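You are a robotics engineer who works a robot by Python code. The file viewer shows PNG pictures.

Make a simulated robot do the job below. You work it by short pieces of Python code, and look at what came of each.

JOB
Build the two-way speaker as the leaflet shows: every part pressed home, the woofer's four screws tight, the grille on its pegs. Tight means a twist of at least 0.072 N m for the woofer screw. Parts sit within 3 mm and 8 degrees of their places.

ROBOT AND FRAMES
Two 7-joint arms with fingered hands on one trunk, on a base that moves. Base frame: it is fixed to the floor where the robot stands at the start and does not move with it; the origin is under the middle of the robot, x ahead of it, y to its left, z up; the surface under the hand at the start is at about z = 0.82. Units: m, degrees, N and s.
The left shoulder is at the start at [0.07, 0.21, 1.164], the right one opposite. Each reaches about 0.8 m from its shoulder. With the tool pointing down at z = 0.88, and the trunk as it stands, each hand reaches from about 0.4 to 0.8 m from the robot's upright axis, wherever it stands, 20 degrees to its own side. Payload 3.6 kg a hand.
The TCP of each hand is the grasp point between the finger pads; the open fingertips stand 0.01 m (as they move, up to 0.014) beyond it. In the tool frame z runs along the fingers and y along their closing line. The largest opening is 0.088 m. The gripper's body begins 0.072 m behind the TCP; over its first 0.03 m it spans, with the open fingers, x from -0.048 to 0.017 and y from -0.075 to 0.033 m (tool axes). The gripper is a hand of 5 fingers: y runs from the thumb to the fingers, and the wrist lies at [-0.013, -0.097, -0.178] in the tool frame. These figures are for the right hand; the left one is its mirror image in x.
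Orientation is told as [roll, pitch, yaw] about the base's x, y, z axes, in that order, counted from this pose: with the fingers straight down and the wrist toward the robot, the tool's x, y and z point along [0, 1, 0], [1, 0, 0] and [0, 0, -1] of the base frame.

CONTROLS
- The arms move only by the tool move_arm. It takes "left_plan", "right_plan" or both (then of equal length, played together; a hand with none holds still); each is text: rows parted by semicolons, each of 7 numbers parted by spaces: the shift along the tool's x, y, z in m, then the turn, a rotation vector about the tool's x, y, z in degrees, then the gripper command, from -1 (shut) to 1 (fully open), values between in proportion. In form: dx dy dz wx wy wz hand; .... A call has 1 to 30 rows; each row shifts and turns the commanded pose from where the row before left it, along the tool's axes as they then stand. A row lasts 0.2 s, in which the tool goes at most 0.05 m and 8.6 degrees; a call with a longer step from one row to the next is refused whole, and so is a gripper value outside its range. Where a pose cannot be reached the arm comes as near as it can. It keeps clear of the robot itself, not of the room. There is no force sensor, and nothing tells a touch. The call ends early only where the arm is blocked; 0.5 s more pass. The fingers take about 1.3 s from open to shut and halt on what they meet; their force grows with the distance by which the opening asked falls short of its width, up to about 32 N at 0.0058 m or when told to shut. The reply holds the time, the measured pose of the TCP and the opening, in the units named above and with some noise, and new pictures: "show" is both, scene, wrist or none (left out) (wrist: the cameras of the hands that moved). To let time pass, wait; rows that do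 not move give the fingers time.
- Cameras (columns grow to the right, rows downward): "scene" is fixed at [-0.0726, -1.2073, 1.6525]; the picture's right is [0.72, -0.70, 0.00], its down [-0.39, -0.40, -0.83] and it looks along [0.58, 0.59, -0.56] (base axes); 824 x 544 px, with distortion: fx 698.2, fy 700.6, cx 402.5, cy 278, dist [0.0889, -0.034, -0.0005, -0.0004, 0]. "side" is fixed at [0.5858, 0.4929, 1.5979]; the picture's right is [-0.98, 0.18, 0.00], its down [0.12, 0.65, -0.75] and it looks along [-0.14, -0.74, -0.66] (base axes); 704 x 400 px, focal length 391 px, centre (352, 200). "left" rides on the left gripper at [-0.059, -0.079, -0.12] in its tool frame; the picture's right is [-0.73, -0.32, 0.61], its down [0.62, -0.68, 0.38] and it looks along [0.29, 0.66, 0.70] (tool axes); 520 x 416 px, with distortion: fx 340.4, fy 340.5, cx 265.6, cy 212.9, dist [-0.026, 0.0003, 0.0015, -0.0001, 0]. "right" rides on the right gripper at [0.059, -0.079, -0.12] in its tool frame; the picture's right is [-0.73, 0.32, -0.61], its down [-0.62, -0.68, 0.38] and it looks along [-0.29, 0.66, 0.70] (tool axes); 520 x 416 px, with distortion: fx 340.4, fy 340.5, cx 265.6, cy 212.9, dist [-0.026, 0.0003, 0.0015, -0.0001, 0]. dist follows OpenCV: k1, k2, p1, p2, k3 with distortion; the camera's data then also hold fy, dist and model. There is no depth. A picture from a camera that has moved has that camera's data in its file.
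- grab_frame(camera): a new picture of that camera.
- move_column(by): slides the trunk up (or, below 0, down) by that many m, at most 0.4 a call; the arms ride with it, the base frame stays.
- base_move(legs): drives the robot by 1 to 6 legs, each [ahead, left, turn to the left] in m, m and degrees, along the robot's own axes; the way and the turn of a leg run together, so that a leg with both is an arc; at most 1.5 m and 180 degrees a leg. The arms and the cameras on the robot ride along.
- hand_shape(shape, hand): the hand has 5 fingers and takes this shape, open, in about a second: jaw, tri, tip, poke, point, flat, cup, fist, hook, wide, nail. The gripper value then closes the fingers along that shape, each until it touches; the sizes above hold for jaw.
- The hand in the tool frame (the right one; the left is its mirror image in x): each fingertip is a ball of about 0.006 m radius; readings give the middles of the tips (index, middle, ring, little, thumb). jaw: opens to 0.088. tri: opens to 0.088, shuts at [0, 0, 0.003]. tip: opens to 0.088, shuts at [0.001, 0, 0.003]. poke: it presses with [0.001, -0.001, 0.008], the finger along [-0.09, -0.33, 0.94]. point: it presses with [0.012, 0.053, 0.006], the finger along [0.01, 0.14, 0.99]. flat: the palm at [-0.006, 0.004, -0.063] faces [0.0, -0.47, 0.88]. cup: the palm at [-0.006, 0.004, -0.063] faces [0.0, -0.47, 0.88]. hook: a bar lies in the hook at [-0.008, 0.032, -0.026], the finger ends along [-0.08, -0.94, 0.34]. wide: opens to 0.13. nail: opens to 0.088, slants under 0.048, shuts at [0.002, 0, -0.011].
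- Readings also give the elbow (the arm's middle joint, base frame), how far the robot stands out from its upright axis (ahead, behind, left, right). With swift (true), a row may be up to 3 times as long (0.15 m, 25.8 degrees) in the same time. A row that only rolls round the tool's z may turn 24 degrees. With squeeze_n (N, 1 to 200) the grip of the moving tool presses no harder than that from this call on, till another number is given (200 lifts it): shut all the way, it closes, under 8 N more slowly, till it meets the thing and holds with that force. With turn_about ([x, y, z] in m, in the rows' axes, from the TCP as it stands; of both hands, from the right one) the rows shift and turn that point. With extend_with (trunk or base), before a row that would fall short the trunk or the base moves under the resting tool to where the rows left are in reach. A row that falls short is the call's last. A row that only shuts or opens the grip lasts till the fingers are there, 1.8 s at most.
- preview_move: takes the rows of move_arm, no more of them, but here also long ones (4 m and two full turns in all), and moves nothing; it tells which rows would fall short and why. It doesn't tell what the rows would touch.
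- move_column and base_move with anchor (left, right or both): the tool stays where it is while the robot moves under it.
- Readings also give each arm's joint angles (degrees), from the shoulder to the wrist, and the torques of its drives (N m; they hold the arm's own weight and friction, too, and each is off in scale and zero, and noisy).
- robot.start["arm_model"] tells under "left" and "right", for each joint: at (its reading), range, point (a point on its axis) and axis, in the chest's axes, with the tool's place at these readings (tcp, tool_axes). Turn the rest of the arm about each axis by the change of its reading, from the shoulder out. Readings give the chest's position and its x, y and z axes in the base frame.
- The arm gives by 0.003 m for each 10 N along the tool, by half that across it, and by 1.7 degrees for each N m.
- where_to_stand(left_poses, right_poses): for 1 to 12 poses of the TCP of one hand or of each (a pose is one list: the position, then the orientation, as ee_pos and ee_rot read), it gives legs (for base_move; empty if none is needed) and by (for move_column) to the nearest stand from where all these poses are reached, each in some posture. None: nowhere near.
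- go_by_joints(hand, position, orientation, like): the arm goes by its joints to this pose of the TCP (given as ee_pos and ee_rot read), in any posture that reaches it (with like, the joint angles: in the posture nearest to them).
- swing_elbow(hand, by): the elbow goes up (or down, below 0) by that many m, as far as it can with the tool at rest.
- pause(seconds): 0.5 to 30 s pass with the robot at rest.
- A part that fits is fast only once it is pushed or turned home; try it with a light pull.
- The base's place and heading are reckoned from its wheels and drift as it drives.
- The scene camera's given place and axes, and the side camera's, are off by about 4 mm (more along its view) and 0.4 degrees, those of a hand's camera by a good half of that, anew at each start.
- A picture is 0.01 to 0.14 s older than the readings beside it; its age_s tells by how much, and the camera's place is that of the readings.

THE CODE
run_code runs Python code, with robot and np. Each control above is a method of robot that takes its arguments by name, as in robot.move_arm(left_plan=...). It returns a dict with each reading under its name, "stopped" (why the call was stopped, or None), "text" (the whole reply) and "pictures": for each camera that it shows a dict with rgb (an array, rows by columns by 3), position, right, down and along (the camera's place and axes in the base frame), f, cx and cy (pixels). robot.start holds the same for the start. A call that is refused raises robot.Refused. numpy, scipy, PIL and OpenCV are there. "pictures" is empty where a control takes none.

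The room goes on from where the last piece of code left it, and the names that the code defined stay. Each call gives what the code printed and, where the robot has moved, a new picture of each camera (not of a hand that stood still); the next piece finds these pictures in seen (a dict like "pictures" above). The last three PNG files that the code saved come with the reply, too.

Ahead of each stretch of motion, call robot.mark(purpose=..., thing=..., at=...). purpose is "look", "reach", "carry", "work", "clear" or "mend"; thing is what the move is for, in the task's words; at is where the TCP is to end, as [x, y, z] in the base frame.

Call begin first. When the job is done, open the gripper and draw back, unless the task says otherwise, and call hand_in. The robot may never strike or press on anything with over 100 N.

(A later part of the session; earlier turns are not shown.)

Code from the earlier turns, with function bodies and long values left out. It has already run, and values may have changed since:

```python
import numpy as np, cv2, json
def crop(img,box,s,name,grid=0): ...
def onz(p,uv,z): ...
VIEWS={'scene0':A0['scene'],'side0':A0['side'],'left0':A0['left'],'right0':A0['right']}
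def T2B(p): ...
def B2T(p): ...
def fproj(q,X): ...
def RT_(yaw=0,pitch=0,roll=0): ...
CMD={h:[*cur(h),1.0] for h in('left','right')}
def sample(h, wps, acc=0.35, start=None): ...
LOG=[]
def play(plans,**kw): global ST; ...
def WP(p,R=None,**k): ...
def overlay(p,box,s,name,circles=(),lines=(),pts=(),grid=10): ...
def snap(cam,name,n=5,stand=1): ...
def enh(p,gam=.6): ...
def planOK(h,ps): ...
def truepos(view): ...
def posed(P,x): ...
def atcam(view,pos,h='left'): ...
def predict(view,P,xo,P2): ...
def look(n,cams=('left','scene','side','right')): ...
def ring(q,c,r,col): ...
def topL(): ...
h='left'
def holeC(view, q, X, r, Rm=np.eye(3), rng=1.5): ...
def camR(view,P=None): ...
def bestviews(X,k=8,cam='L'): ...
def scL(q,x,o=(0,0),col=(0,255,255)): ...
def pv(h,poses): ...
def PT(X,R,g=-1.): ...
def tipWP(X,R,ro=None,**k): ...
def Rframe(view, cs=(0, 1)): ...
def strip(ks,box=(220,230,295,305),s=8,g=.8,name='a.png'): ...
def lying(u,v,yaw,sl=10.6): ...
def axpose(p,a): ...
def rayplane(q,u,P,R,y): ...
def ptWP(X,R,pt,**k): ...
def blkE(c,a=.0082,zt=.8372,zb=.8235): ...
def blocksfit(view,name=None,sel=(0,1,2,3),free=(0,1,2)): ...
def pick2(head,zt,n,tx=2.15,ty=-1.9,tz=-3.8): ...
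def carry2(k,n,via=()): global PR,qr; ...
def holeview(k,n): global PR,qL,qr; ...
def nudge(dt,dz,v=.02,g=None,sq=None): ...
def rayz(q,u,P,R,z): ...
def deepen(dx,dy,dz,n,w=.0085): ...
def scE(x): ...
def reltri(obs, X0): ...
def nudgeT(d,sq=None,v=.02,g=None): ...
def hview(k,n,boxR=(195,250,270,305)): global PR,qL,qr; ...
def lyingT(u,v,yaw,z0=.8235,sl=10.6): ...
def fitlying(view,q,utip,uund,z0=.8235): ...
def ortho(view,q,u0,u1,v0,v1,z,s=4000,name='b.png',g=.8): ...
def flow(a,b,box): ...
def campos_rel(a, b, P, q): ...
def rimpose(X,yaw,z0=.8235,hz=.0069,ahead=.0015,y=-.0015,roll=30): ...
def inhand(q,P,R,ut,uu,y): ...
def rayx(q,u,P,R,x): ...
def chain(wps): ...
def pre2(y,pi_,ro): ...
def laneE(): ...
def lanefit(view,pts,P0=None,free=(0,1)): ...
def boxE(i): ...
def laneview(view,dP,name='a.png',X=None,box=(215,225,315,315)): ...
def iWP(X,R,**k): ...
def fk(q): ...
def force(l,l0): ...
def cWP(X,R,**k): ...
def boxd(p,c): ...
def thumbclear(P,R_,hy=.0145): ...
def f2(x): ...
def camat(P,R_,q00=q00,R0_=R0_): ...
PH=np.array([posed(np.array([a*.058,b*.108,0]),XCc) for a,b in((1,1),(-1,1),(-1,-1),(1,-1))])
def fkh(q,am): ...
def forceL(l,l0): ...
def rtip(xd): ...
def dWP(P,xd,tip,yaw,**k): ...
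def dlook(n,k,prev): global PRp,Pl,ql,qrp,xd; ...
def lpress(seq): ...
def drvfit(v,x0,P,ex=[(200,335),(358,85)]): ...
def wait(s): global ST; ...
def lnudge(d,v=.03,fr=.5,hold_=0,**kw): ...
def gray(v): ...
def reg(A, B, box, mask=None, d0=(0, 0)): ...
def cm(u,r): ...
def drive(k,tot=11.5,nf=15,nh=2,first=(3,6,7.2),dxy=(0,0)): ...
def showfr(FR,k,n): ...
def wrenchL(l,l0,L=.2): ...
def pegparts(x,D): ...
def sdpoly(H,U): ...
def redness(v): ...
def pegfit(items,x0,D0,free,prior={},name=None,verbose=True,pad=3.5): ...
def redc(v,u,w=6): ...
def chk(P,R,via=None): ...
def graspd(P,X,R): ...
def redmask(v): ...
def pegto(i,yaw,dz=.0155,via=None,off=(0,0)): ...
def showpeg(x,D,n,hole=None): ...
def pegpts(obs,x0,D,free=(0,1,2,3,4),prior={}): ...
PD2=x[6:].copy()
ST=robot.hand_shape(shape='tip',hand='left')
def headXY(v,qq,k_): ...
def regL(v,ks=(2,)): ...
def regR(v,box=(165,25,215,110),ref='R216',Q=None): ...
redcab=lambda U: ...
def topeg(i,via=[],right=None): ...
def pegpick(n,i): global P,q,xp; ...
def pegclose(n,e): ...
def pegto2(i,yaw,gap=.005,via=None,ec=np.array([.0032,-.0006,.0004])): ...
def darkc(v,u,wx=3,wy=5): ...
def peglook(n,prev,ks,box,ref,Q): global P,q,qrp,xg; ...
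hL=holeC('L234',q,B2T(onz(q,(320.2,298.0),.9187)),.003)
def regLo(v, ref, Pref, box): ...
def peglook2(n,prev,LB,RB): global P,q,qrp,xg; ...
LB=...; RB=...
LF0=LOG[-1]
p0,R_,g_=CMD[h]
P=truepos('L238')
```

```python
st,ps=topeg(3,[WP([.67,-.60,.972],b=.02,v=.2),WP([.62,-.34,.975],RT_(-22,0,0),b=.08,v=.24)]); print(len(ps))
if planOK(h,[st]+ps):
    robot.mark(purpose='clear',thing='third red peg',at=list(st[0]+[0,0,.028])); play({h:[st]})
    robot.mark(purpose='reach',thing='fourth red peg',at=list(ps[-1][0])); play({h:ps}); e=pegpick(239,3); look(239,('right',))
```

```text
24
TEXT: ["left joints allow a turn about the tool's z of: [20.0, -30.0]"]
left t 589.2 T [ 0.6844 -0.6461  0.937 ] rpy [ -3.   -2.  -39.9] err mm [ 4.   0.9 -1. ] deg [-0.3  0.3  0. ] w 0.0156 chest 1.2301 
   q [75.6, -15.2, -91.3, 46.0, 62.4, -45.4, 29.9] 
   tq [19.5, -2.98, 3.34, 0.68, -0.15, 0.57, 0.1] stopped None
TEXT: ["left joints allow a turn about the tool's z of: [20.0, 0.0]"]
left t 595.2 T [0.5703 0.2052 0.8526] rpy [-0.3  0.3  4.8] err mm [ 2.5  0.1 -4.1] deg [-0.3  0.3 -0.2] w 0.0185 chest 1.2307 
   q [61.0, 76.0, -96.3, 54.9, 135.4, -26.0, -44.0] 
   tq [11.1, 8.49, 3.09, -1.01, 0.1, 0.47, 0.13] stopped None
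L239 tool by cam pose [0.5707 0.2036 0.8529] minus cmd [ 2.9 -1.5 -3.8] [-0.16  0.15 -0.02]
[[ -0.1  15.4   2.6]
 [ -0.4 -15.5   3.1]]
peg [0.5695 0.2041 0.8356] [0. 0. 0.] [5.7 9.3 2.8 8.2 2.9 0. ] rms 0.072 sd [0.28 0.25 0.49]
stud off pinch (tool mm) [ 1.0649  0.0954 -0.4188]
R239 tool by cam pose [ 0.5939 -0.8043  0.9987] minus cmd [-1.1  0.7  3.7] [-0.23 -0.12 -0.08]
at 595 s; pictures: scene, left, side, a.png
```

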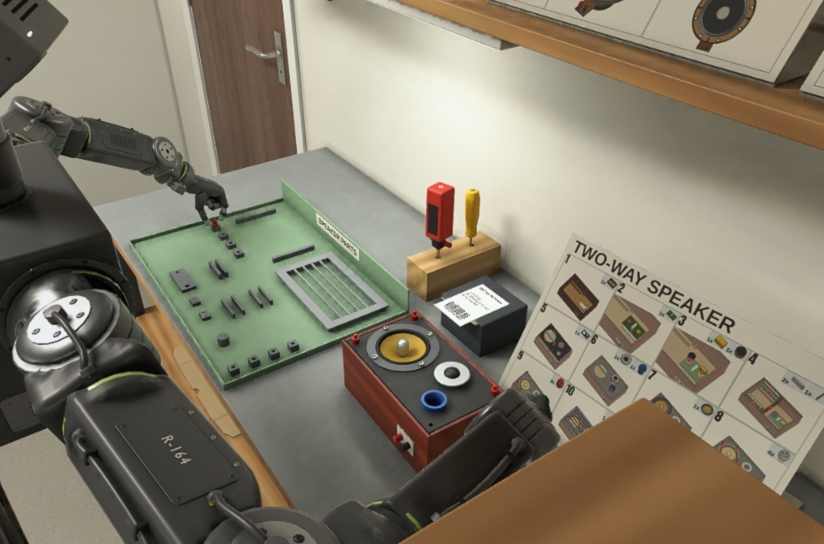

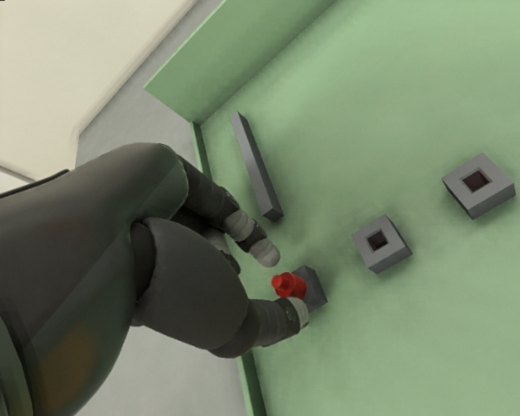

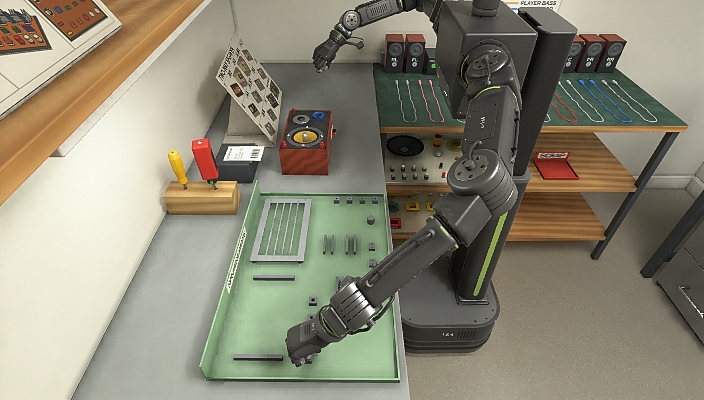

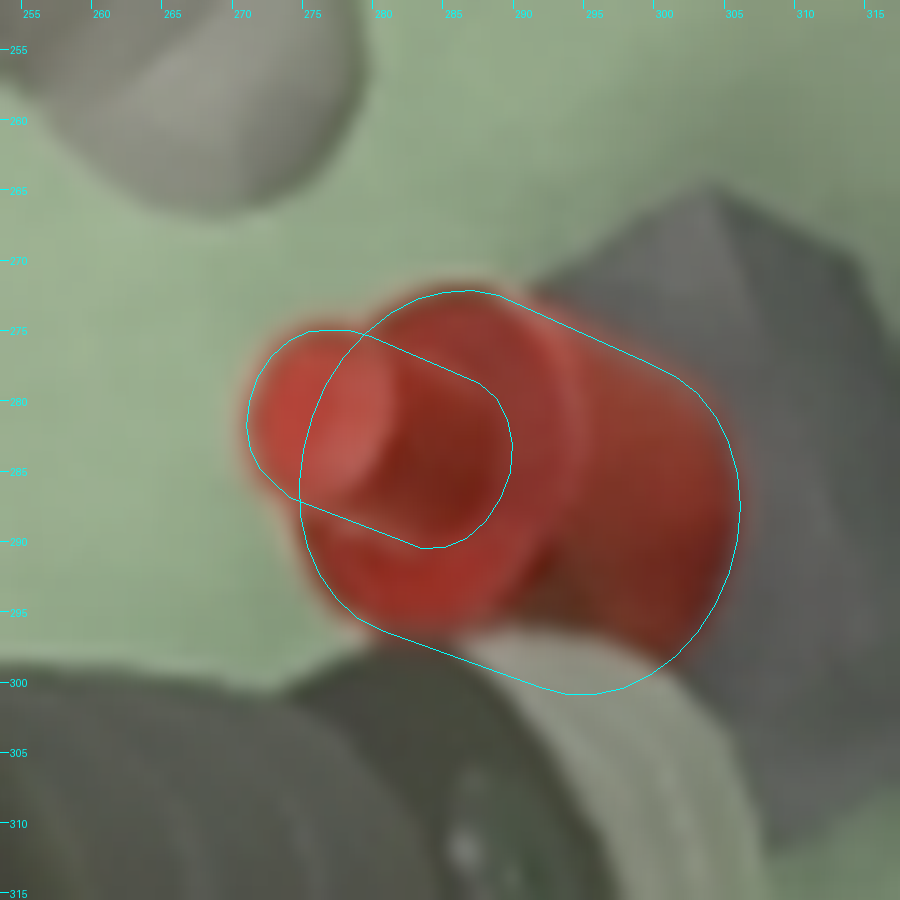

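```python
pegclose(240,e*0)
rd,_=redness('L240'); n_red=(rd[275:300,298:316]>40).sum(); print('red px',n_red)
R=RT_(-40,-2.3,-2.7); t=PH[2]+[-.003,.0012,0]; t[2]=.9565
ps=sample(h,[WP([.585,-.34,.985],RT_(-22,-1,-1),b=.08,v=.24),WP(t+[0,.09,.022],R,b=.05,v=.24),WP(t+[0,.008,.011],R,b=.01,v=.2),WP(t,R,v=.08)],acc=.4); print(len(ps))
if n_red>150 and planOK(h,ps):
    robot.mark(purpose='carry',thing='fourth red peg to its corner hole',at=list(ps[-1][0]))
    play({h:ps},squeeze_n=4); print(np.array(ST['left_fingertips'])[[0,4]]*1000); look(241,('left','right'))
    P=truepos('L241'); q=atcam('L241',P); _,qrp=camR('R241')
    u=fproj(qrp,T2B(PH[2]+[0,0,.016]))[0].astype(int); overlay(enh(VIEWS['R241'],.6),(u[0]-30,u[1]-22,u[0]+30,u[1]+22),18,'b.png',grid=2)
    overlay(enh(VIEWS['L241'],.6),(265,260,335,316),15,'a.png',lines=[ring(q,PH[2],.003,(0,255,255))],grid=2)
```

```text
TEXT: ["left joints allow a turn about the tool's z of: [20.0, 0.0]"]
left t 597.5 T [0.5706 0.205  0.8529] rpy [-0.3  0.2  4.9] err mm [ 2.8 -0.  -3.8] deg [-0.3  0.2 -0.1] w 0.0044 chest 1.2308 
   q [60.7, 76.1, -96.1, 55.0, 135.7, -26.0, -44.2] 
   tq [8.78, 8.56, 2.82, -1.08, 0.06, 0.2, 0.01] stopped None
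[[-1.2  7.6  3. ]
 [ 0.  -7.6  1.7]]
L240c tool by cam pose [0.5686 0.2034 0.854 ] minus cmd [ 0.8 -1.6 -2.7] [-0.19  0.06 -0.05]
TEXT: ["left joints allow a turn about the tool's z of: [30.0, 0.0]"]
left t 598.8 T [0.5694 0.2042 0.8821] rpy [-0.3  0.2  4.9] err mm [ 1.6  1.1 -4.6] deg [-0.3  0.2 -0.1] w 0.0031 chest 1.2307 
   q [66.2, 79.7, -97.4, 60.2, 126.6, -27.9, -36.0] 
   tq [9.74, 6.69, 3.84, -1.11, 0.2, 0.42, 0.04] stopped None
[[-1.4  7.7  2.8]
 [ 0.3 -7.4  3.2]]
L240 tool by cam pose [0.5702 0.2035 0.8815] minus cmd [ 2.3  0.4 -5.2] [-0.18  0.18 -0.04]
red px 196
22
TEXT: ["left joints allow a turn about the tool's z of: [90.0, -50.0]"]
left t 604.4 T [ 0.568  -0.6445  0.9568] rpy [ -3.   -2.3 -39.7] err mm [ 3.5 -0.   0.3] deg [-0.2  0.2  0.3] w 0.003 chest 1.232 
   q [74.8, -4.8, -92.5, 84.2, 43.8, -61.2, 59.1] 
   tq [17.62, -1.96, 4.78, 1.16, -0.36, 0.35, 0.1] stopped None
[[-1.4  7.7  2.8]
 [-1.4 -6.3  2.1]]
L241 tool by cam pose [ 0.5678 -0.6446  0.9552] minus cmd [ 3.3 -0.1 -1.3] [-0.18  0.12  0.27]
R241 tool by cam pose [ 0.5935 -0.8051  0.9967] minus cmd [-1.5 -0.1  1.7] [-0.21 -0.15 -0.13]
at 604 s; pictures: scene, left, side, b.png, a.png
```

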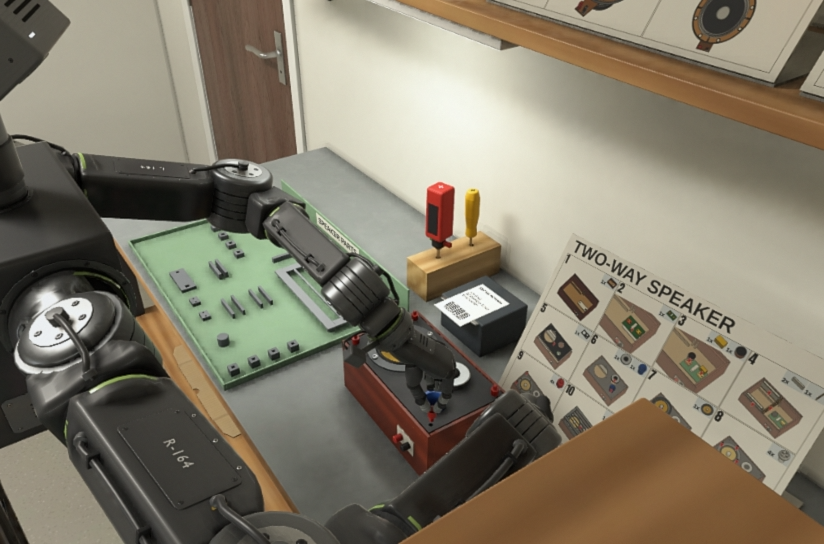

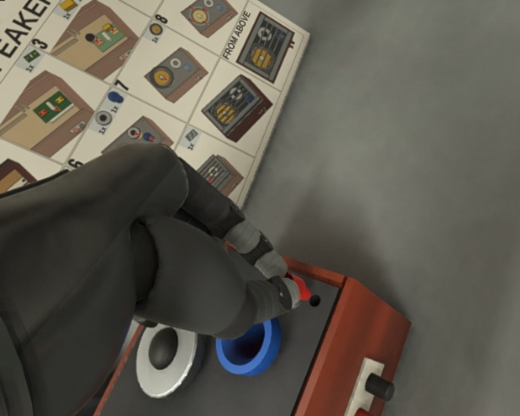

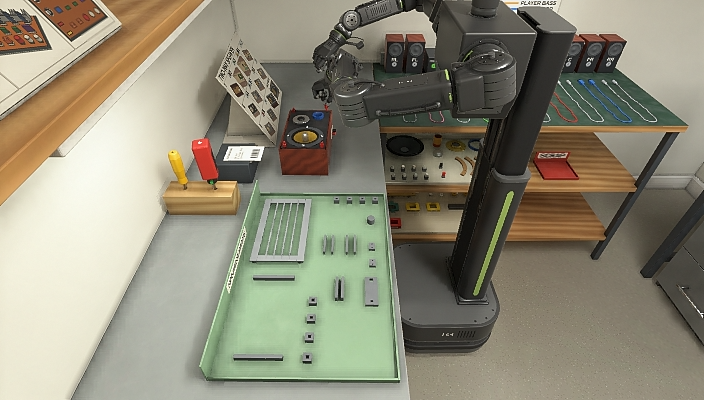

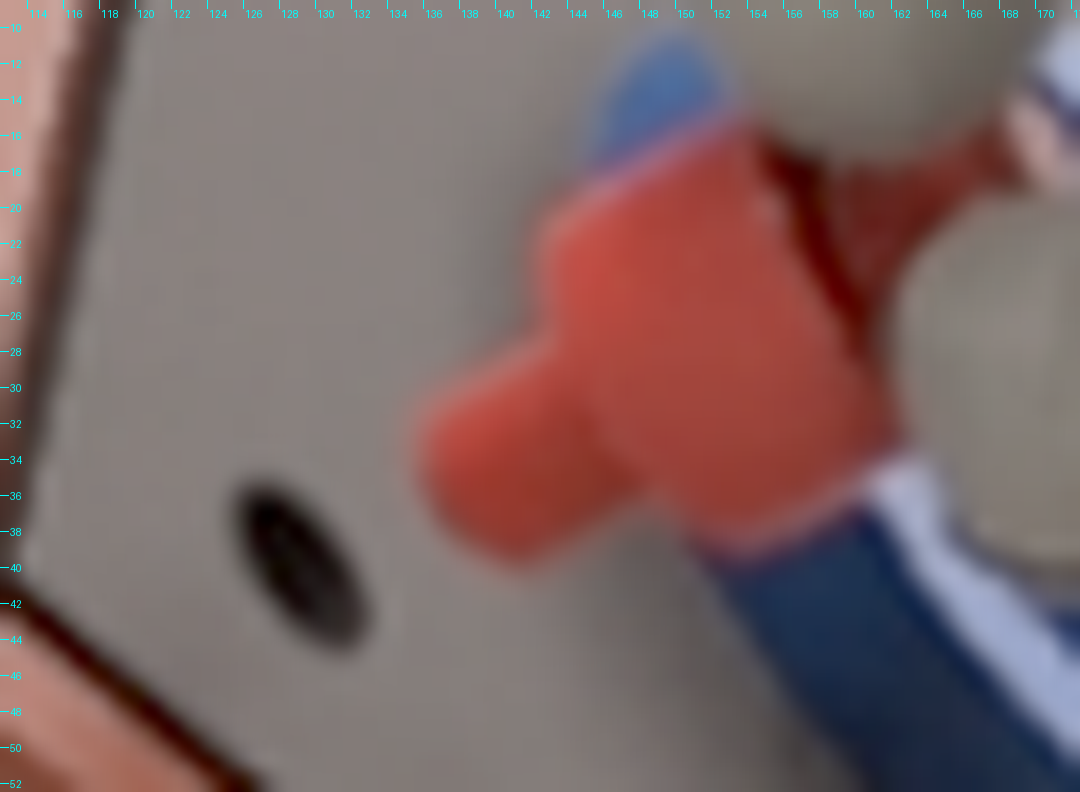

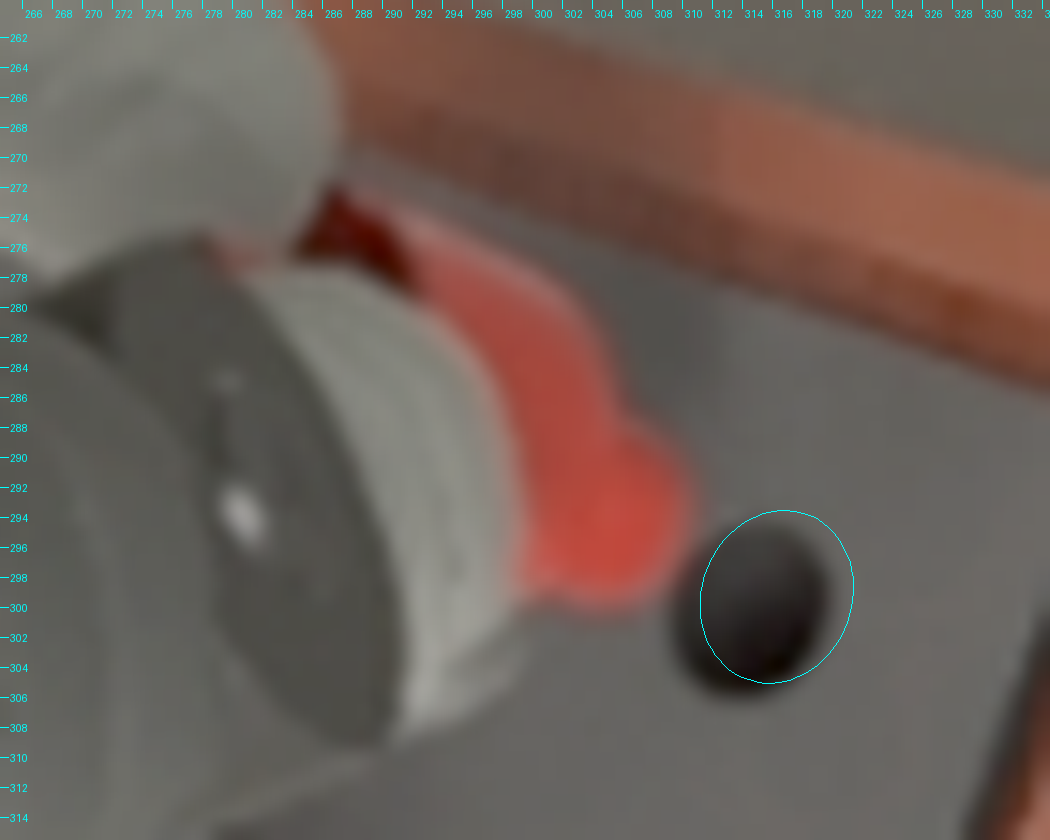

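```python
hL=holeC('L241',q,B2T(onz(q,(314.6,300.3),.9187)),.003); u0=darkc('R241',(129.3,40),5,6); hR=B2T(onz(qrp,u0,.9187)); print(hL,hR,u0)
qrp=dict(qrp); qrp['position']=qrp['position']+T2B(hL-hR); QR3=dict(qrp)
obs=[(q,0,[(287.5,271.8),(291,273.2),(297,275.8),(302,278.8),(304.6,282.5),(305.7,286)]),(q,2,[(308.5,289),(310.7,293),(309.6,297.5),(306,300.2),(302.5,300)]),
     (qrp,0,[(142.3,23.5),(143.3,20.2),(148,17.5),(153,14.7),(151,38.7),(154,39.8),(158,37.5),(162.3,34)]),(qrp,2,[(135.5,34),(136.8,30.7),(141,28.2),(137.8,38.3),(141.7,40.3),(146,37.8)]),(qrp,1,[(171.8,19)])]
x=pegpts(obs,np.r_[hL+[0,0,.018],0,0,0],PD2); showpeg(x,PD2,241,(hL,hL)); xg=x[:6].copy()
print('tip-hole',(posed(np.array([0,0,-.01]),x)-hL)*1000,'stud in tool',CMD[h][1].T@T2B(posed(np.array([0,0,.0147]),x)-P)*1000)
```

```text
[ 0.5684 -0.6449  0.9187] [ 0.5694 -0.6421  0.9187] [129.1004  39.897 ]
peg [ 0.5694 -0.6455  0.9363] [-0.1  2.5  0. ] [ 5.7  9.3  2.8  8.2  2.9 10. ] res [-0.1 -0.3  0.4  0.3 -0.   0.2  0.3  0.2  0.3  0.4  0.7 -0.1  0.7  0.7  0.5  0.3  1.2  1.1  0.1 -0.4 -0.   0.1 -0.5  0.6  0.5  0.8] sd [0.11 0.09 0.2  0.72 0.85]
tip-hole [ 0.5457 -0.6415  7.5892] stud in tool [1.5507 1.6066 5.1678]
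at 604 s; pictures: a.png, b.png
```

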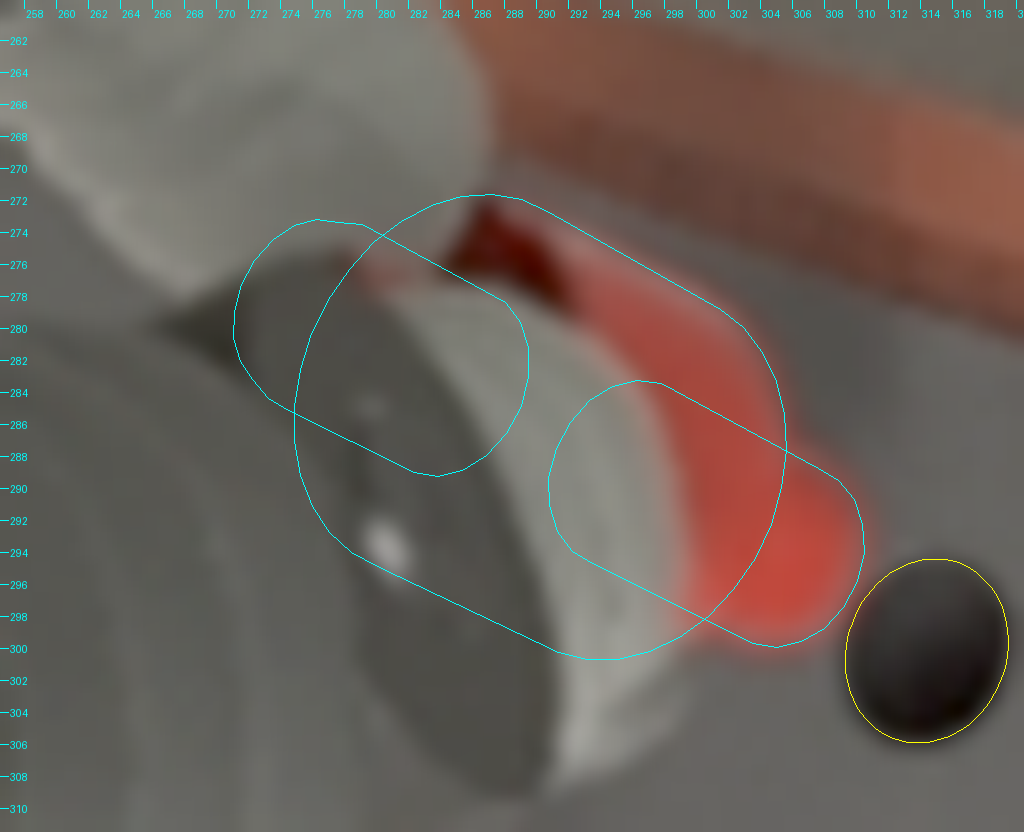

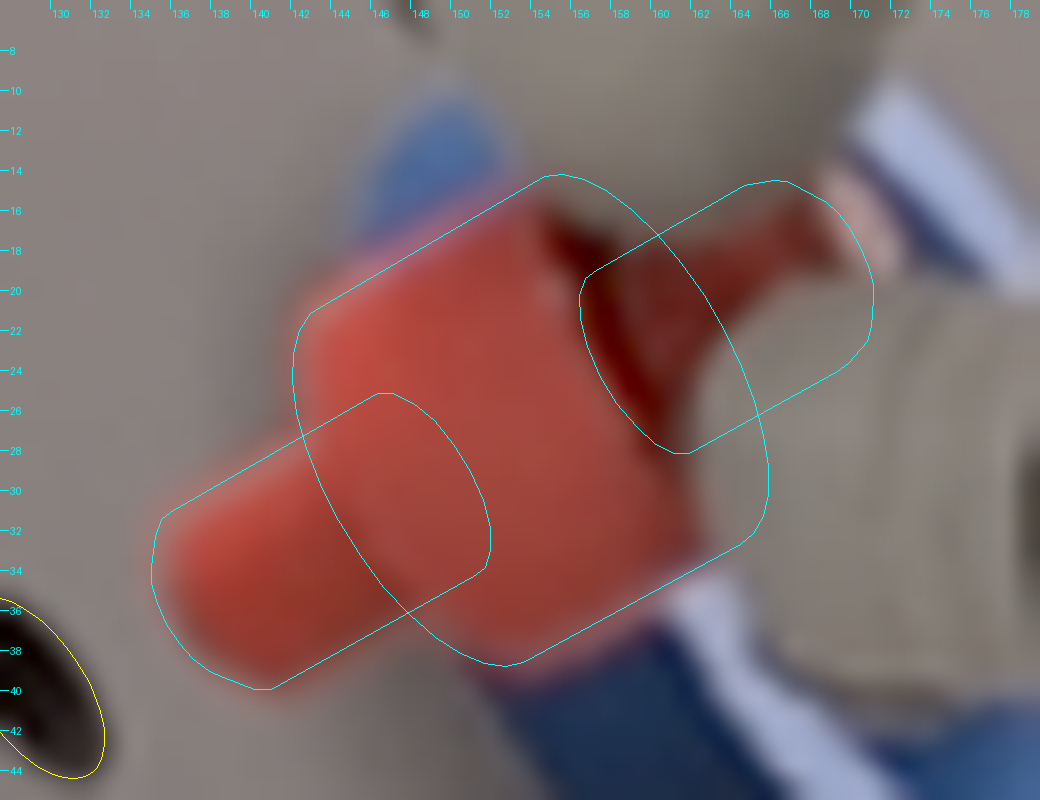

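```python
LF0=LOG[-1]
robot.mark(purpose='work',thing='press the fourth red peg home',at=list(CMD[h][0]-[0,0,.02]))
p0,R_,g_=CMD[h]; play({h:[(p0+T2B(np.array([-.6,.7,-z])/1000),R_,g_) for z in (2.5,5.5,7.5,9.5,12)]},squeeze_n=5)
print(forceL(LOG[-1],LF0),np.array(ST['left_fingertips'])[[0,4]]*1000)
RB3=((100,20,124,62),'R241',QR3)
look(242,('left','right')); P0=P; P=truepos('L242'); q=atcam('L242',P); qrp=regR('R242',*RB3); xg=predict('L241',P0,xg,P); showpeg(np.r_[xg,PD2],PD2,242,(hL,hL))
```

```text
TEXT: ["left joints allow a turn about the tool's z of: [90.0, -50.0]"]
left t 605.7 T [ 0.5691 -0.6427  0.9446] rpy [ -3.   -2.3 -39.7] err mm [5.2 1.1 0.1] deg [-0.2  0.2  0.3] w 0.003 chest 1.2321 
   q [73.6, -4.7, -93.1, 83.6, 42.7, -60.2, 59.2] 
   tq [15.11, -2.67, 3.72, 0.56, -0.22, 0.18, 0.01] stopped None
(array([-0.7,  3. ,  5.8]), array([-0.46, -0.33,  0.57, -0.22, -0.11, -0.27, -0.11])) [[-1.4  7.7  2.8]
 [-1.4 -6.3  2.1]]
L242 tool by cam pose [ 0.5671 -0.6439  0.9454] minus cmd [ 3.2 -0.1  0.9] [-0.17  0.09  0.2 ]
R242 tool by cam pose [ 0.5933 -0.8049  0.9969] minus cmd [-1.7  0.1  1.9] [-0.22 -0.17 -0.13]
R shift [-0.03  0.49]
at 606 s; pictures: scene, left, side, a.png, b.png
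```

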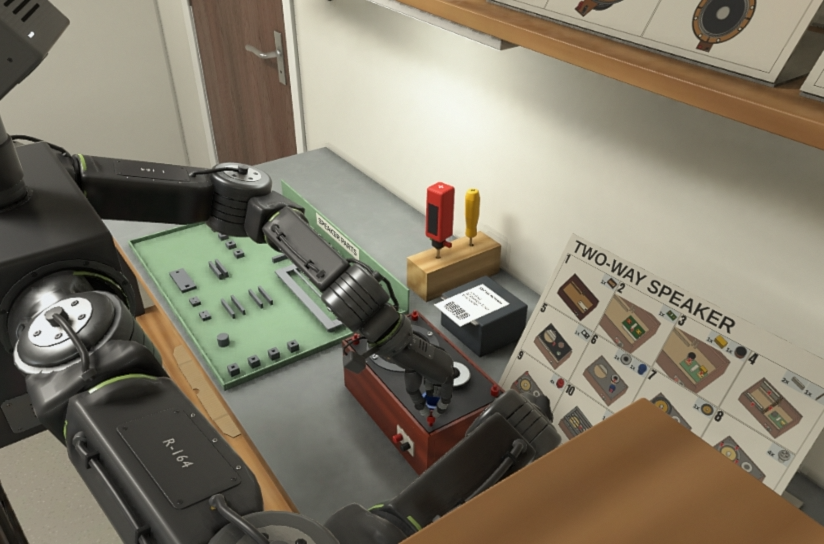

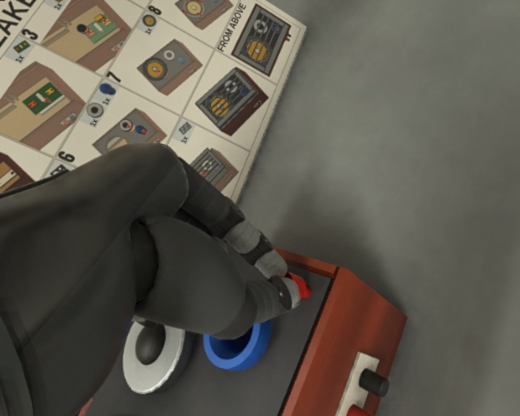

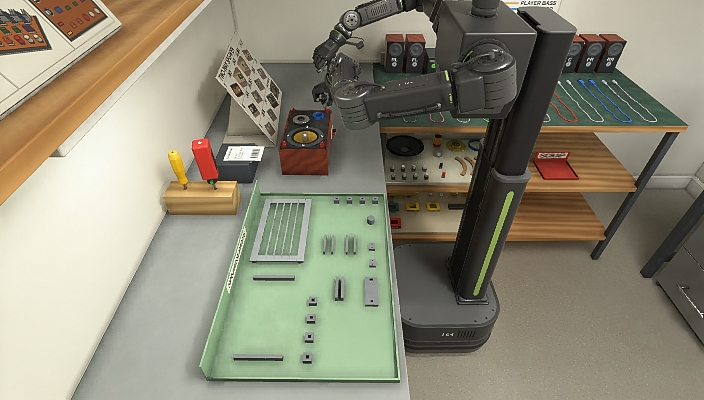

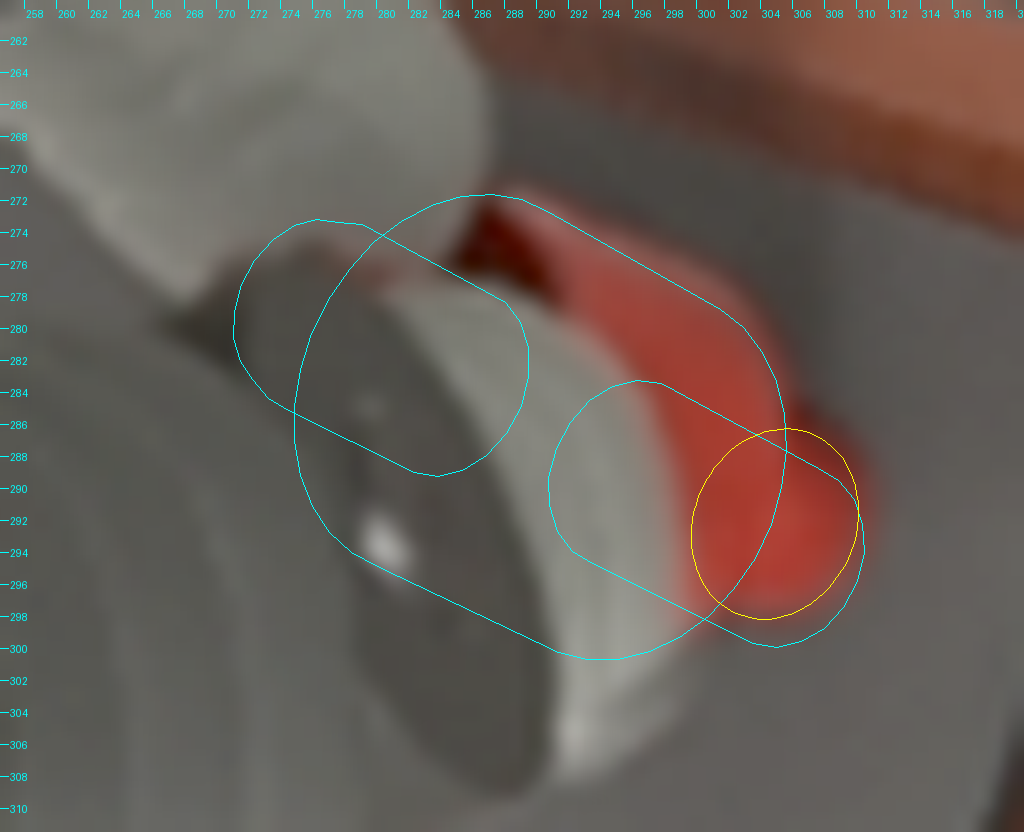

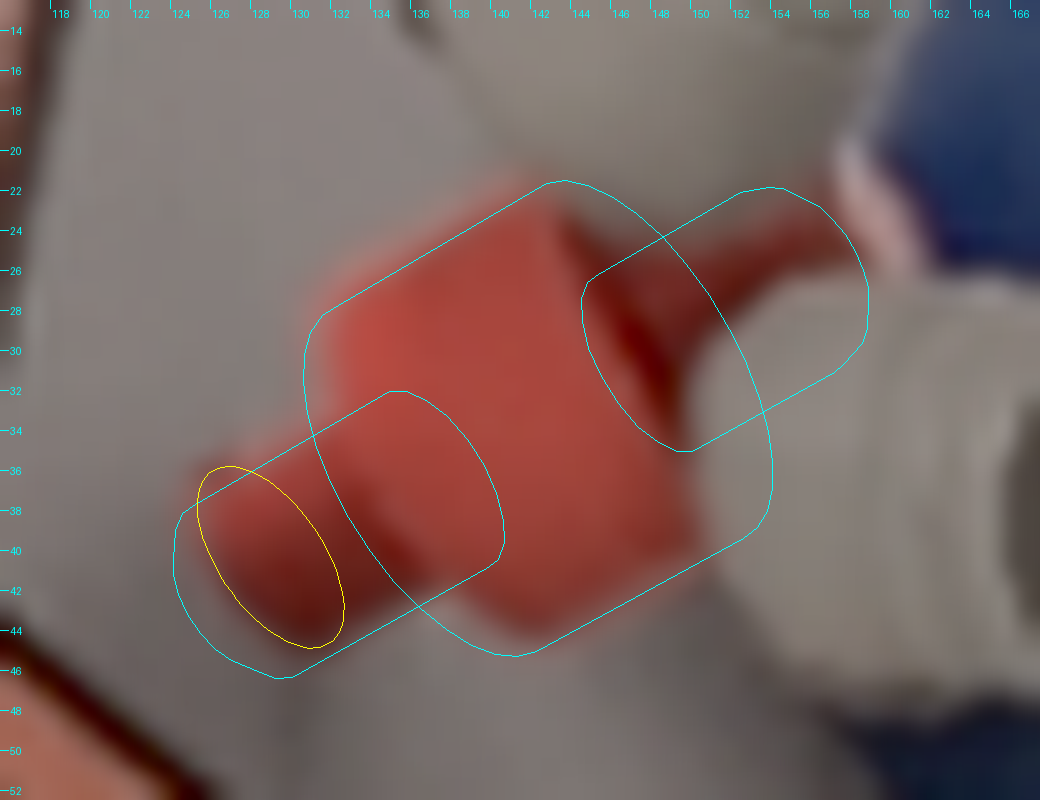

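```python
lpress([2,4.5,7,9.5,12,13.8,14.5]); print(forceL(LOG[-1],LF0),np.array(ST['left_fingertips'])[[0,4]]*1000)
look(243,('left','right')); P=truepos('L243'); q=atcam('L243',P); qrp=regR('R243',(95,20,119,70),'R241',QR3); showpeg(np.r_[hL,0,0,0,PD2],PD2,243,(hL,hL))
```

```text
TEXT: ["left joints allow a turn about the tool's z of: [90.0, -50.0]"]
left t 607.4 T [ 0.5659 -0.6445  0.9357] rpy [ -3.2  -2.7 -39.8] err mm [ 2.  -0.7  5.7] deg [-0.6  0.   0.2] w 0.0016 chest 1.2334 
   q [71.1, -4.8, -92.3, 82.7, 40.5, -59.9, 58.2] 
   tq [9.6, 0.58, -0.1, -0.51, 0.47, -1.6, -0.2] stopped None
(array([ 1.4, -2.3, 15.8]), array([-1.47, -0.18,  1.54,  0.03, -0.39, -0.43, -0.1 ])) [[-1.2  7.6  4.3]
 [-1.  -6.   1.9]]
L243 tool by cam pose [ 0.5657 -0.6454  0.9371] minus cmd [ 1.7 -1.6  7.1] [-0.58 -0.09  0.13]
R243 tool by cam pose [ 0.5928 -0.8046  0.9975] minus cmd [-2.2  0.4  2.5] [-0.12 -0.09 -0.15]
R shift [0.41 1.11]
at 607 s; pictures: scene, left, side, a.png, b.png
```

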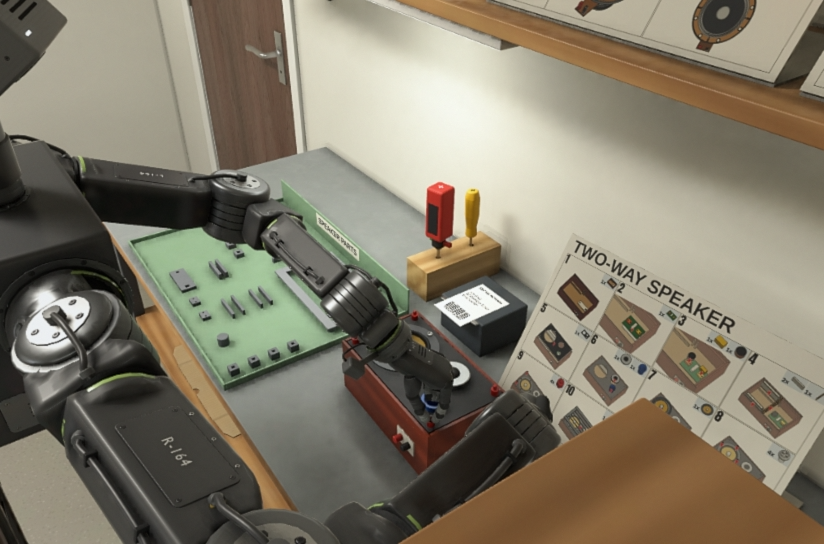

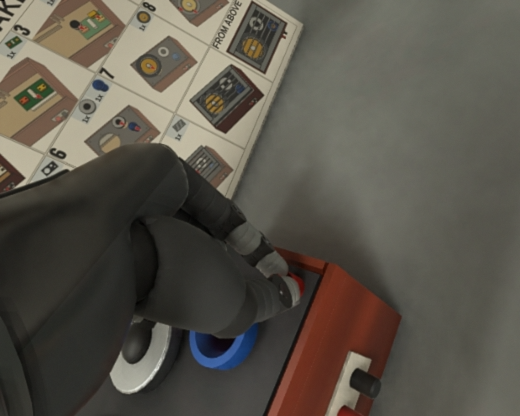

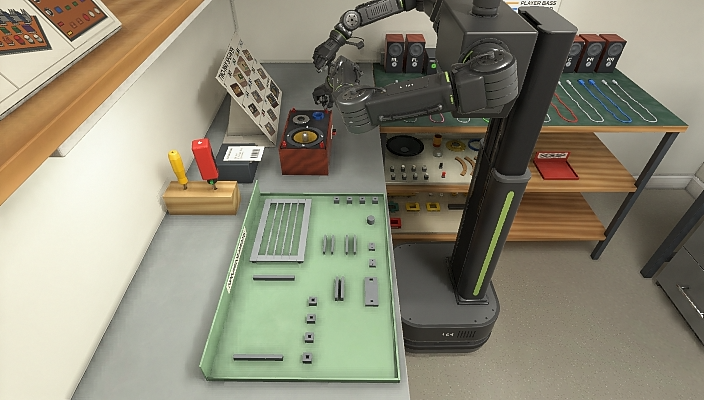

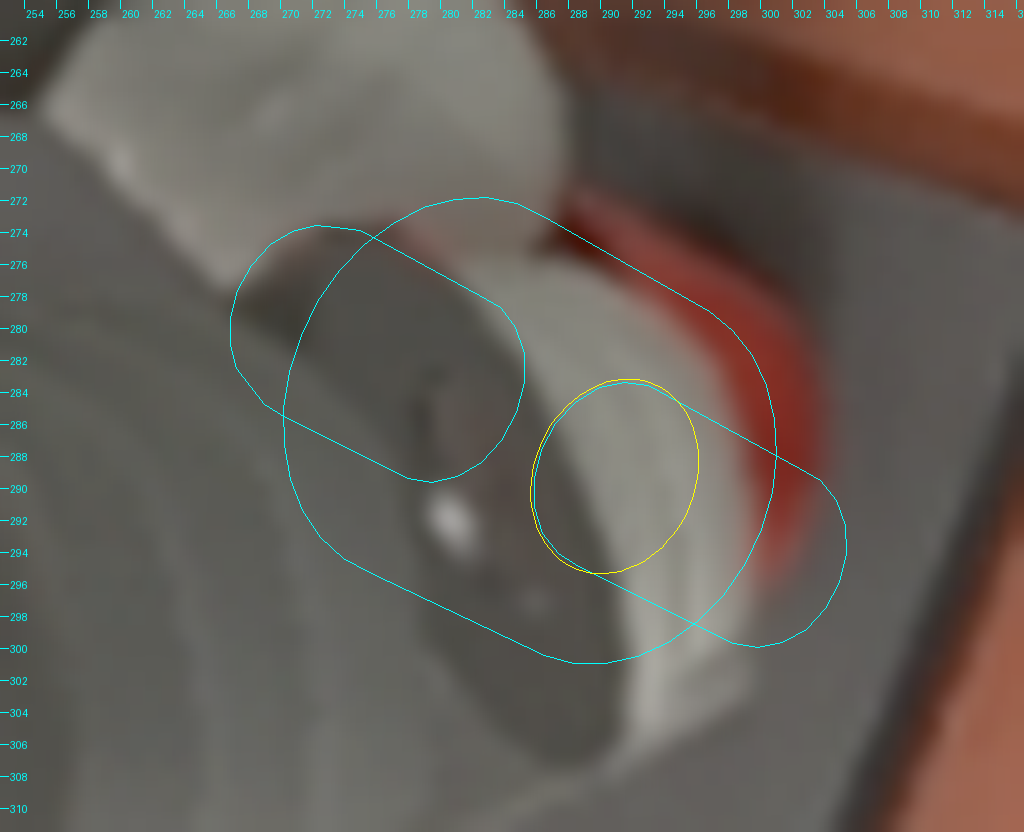

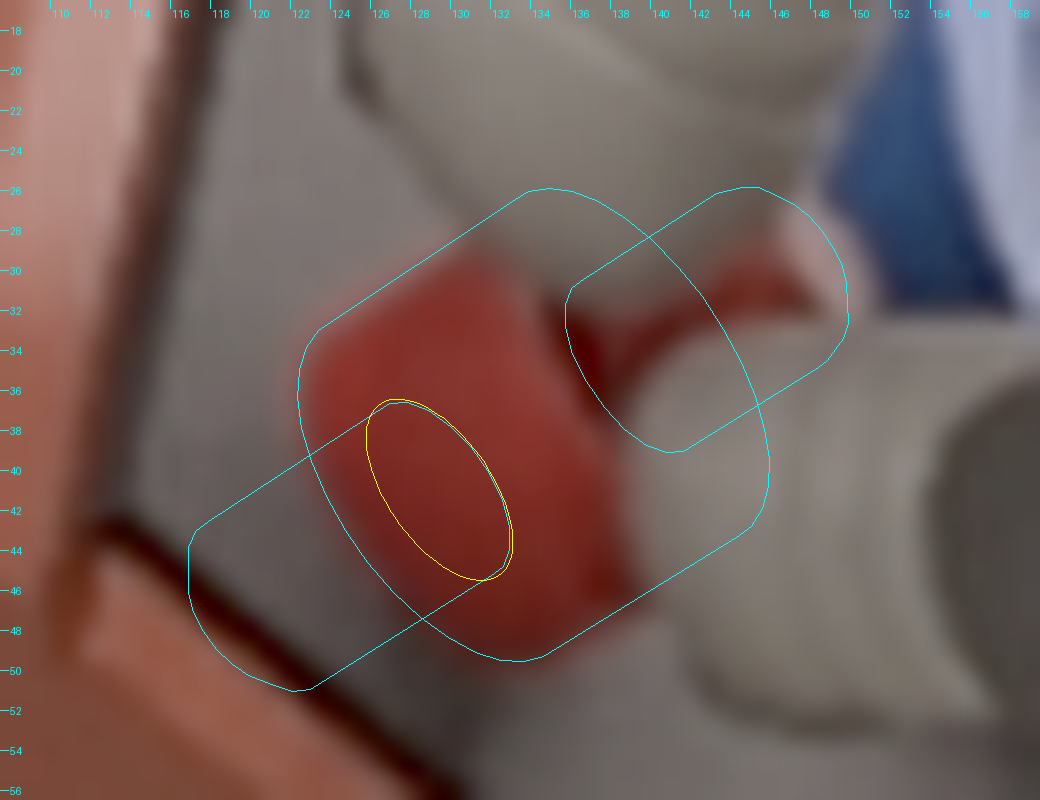

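```python
lpress([1.2,1.8,-1.5,-5.5,-8.8]); print(forceL(LOG[-1],LF0),np.array(ST['left_fingertips'])[[0,4]]*1000)
look(244,('left','right')); P=truepos('L244'); q=atcam('L244',P); qrp=regR('R244',(95,20,119,70),'R241',QR3); showpeg(np.r_[hL,0,0,0,PD2],PD2,244,(hL,hL))
snap('side','D244',n=8); snap('scene','S244',n=8)
crop(enh(VIEWS['D244'],.9),(240,188,325,275),12,'a.png',5); crop(enh(VIEWS['S232'] if 'S232' in VIEWS else VIEWS['S212'],.9),(265,240,400,340),9,'c.png',10)
```

```text
TEXT: ["left joints allow a turn about the tool's z of: [90.0, -50.0]"]
left t 609.0 T [ 0.5685 -0.6441  0.9382] rpy [ -3.1  -2.3 -39.8] err mm [ 4.5 -0.3 -0.6] deg [-0.3  0.3  0.2] w 0.0012 chest 1.2324 
   q [71.2, -4.8, -91.9, 83.2, 40.8, -60.7, 58.0] 
   tq [17.89, -1.09, 4.6, 1.0, -0.57, -0.06, 0.02] stopped None
(array([-0.1, -2.1, -0.6]), array([-0.02, -0.09, -0.11,  0.15, -0.14, -0.06, -0.02])) [[-1.2  7.6  4.3]
 [-0.9 -6.7  1.9]]
L244 tool by cam pose [ 0.5664 -0.6447  0.9392] minus cmd [ 2.5 -0.9  0.4] [-0.22  0.16  0.27]
R244 tool by cam pose [ 0.5928 -0.8054  0.9961] minus cmd [-2.2 -0.4  1.1] [-0.14 -0.14 -0.03]
R shift [-0.37 -0.39]
at 609 s; pictures: scene, side, b.png, a.png, c.png
```

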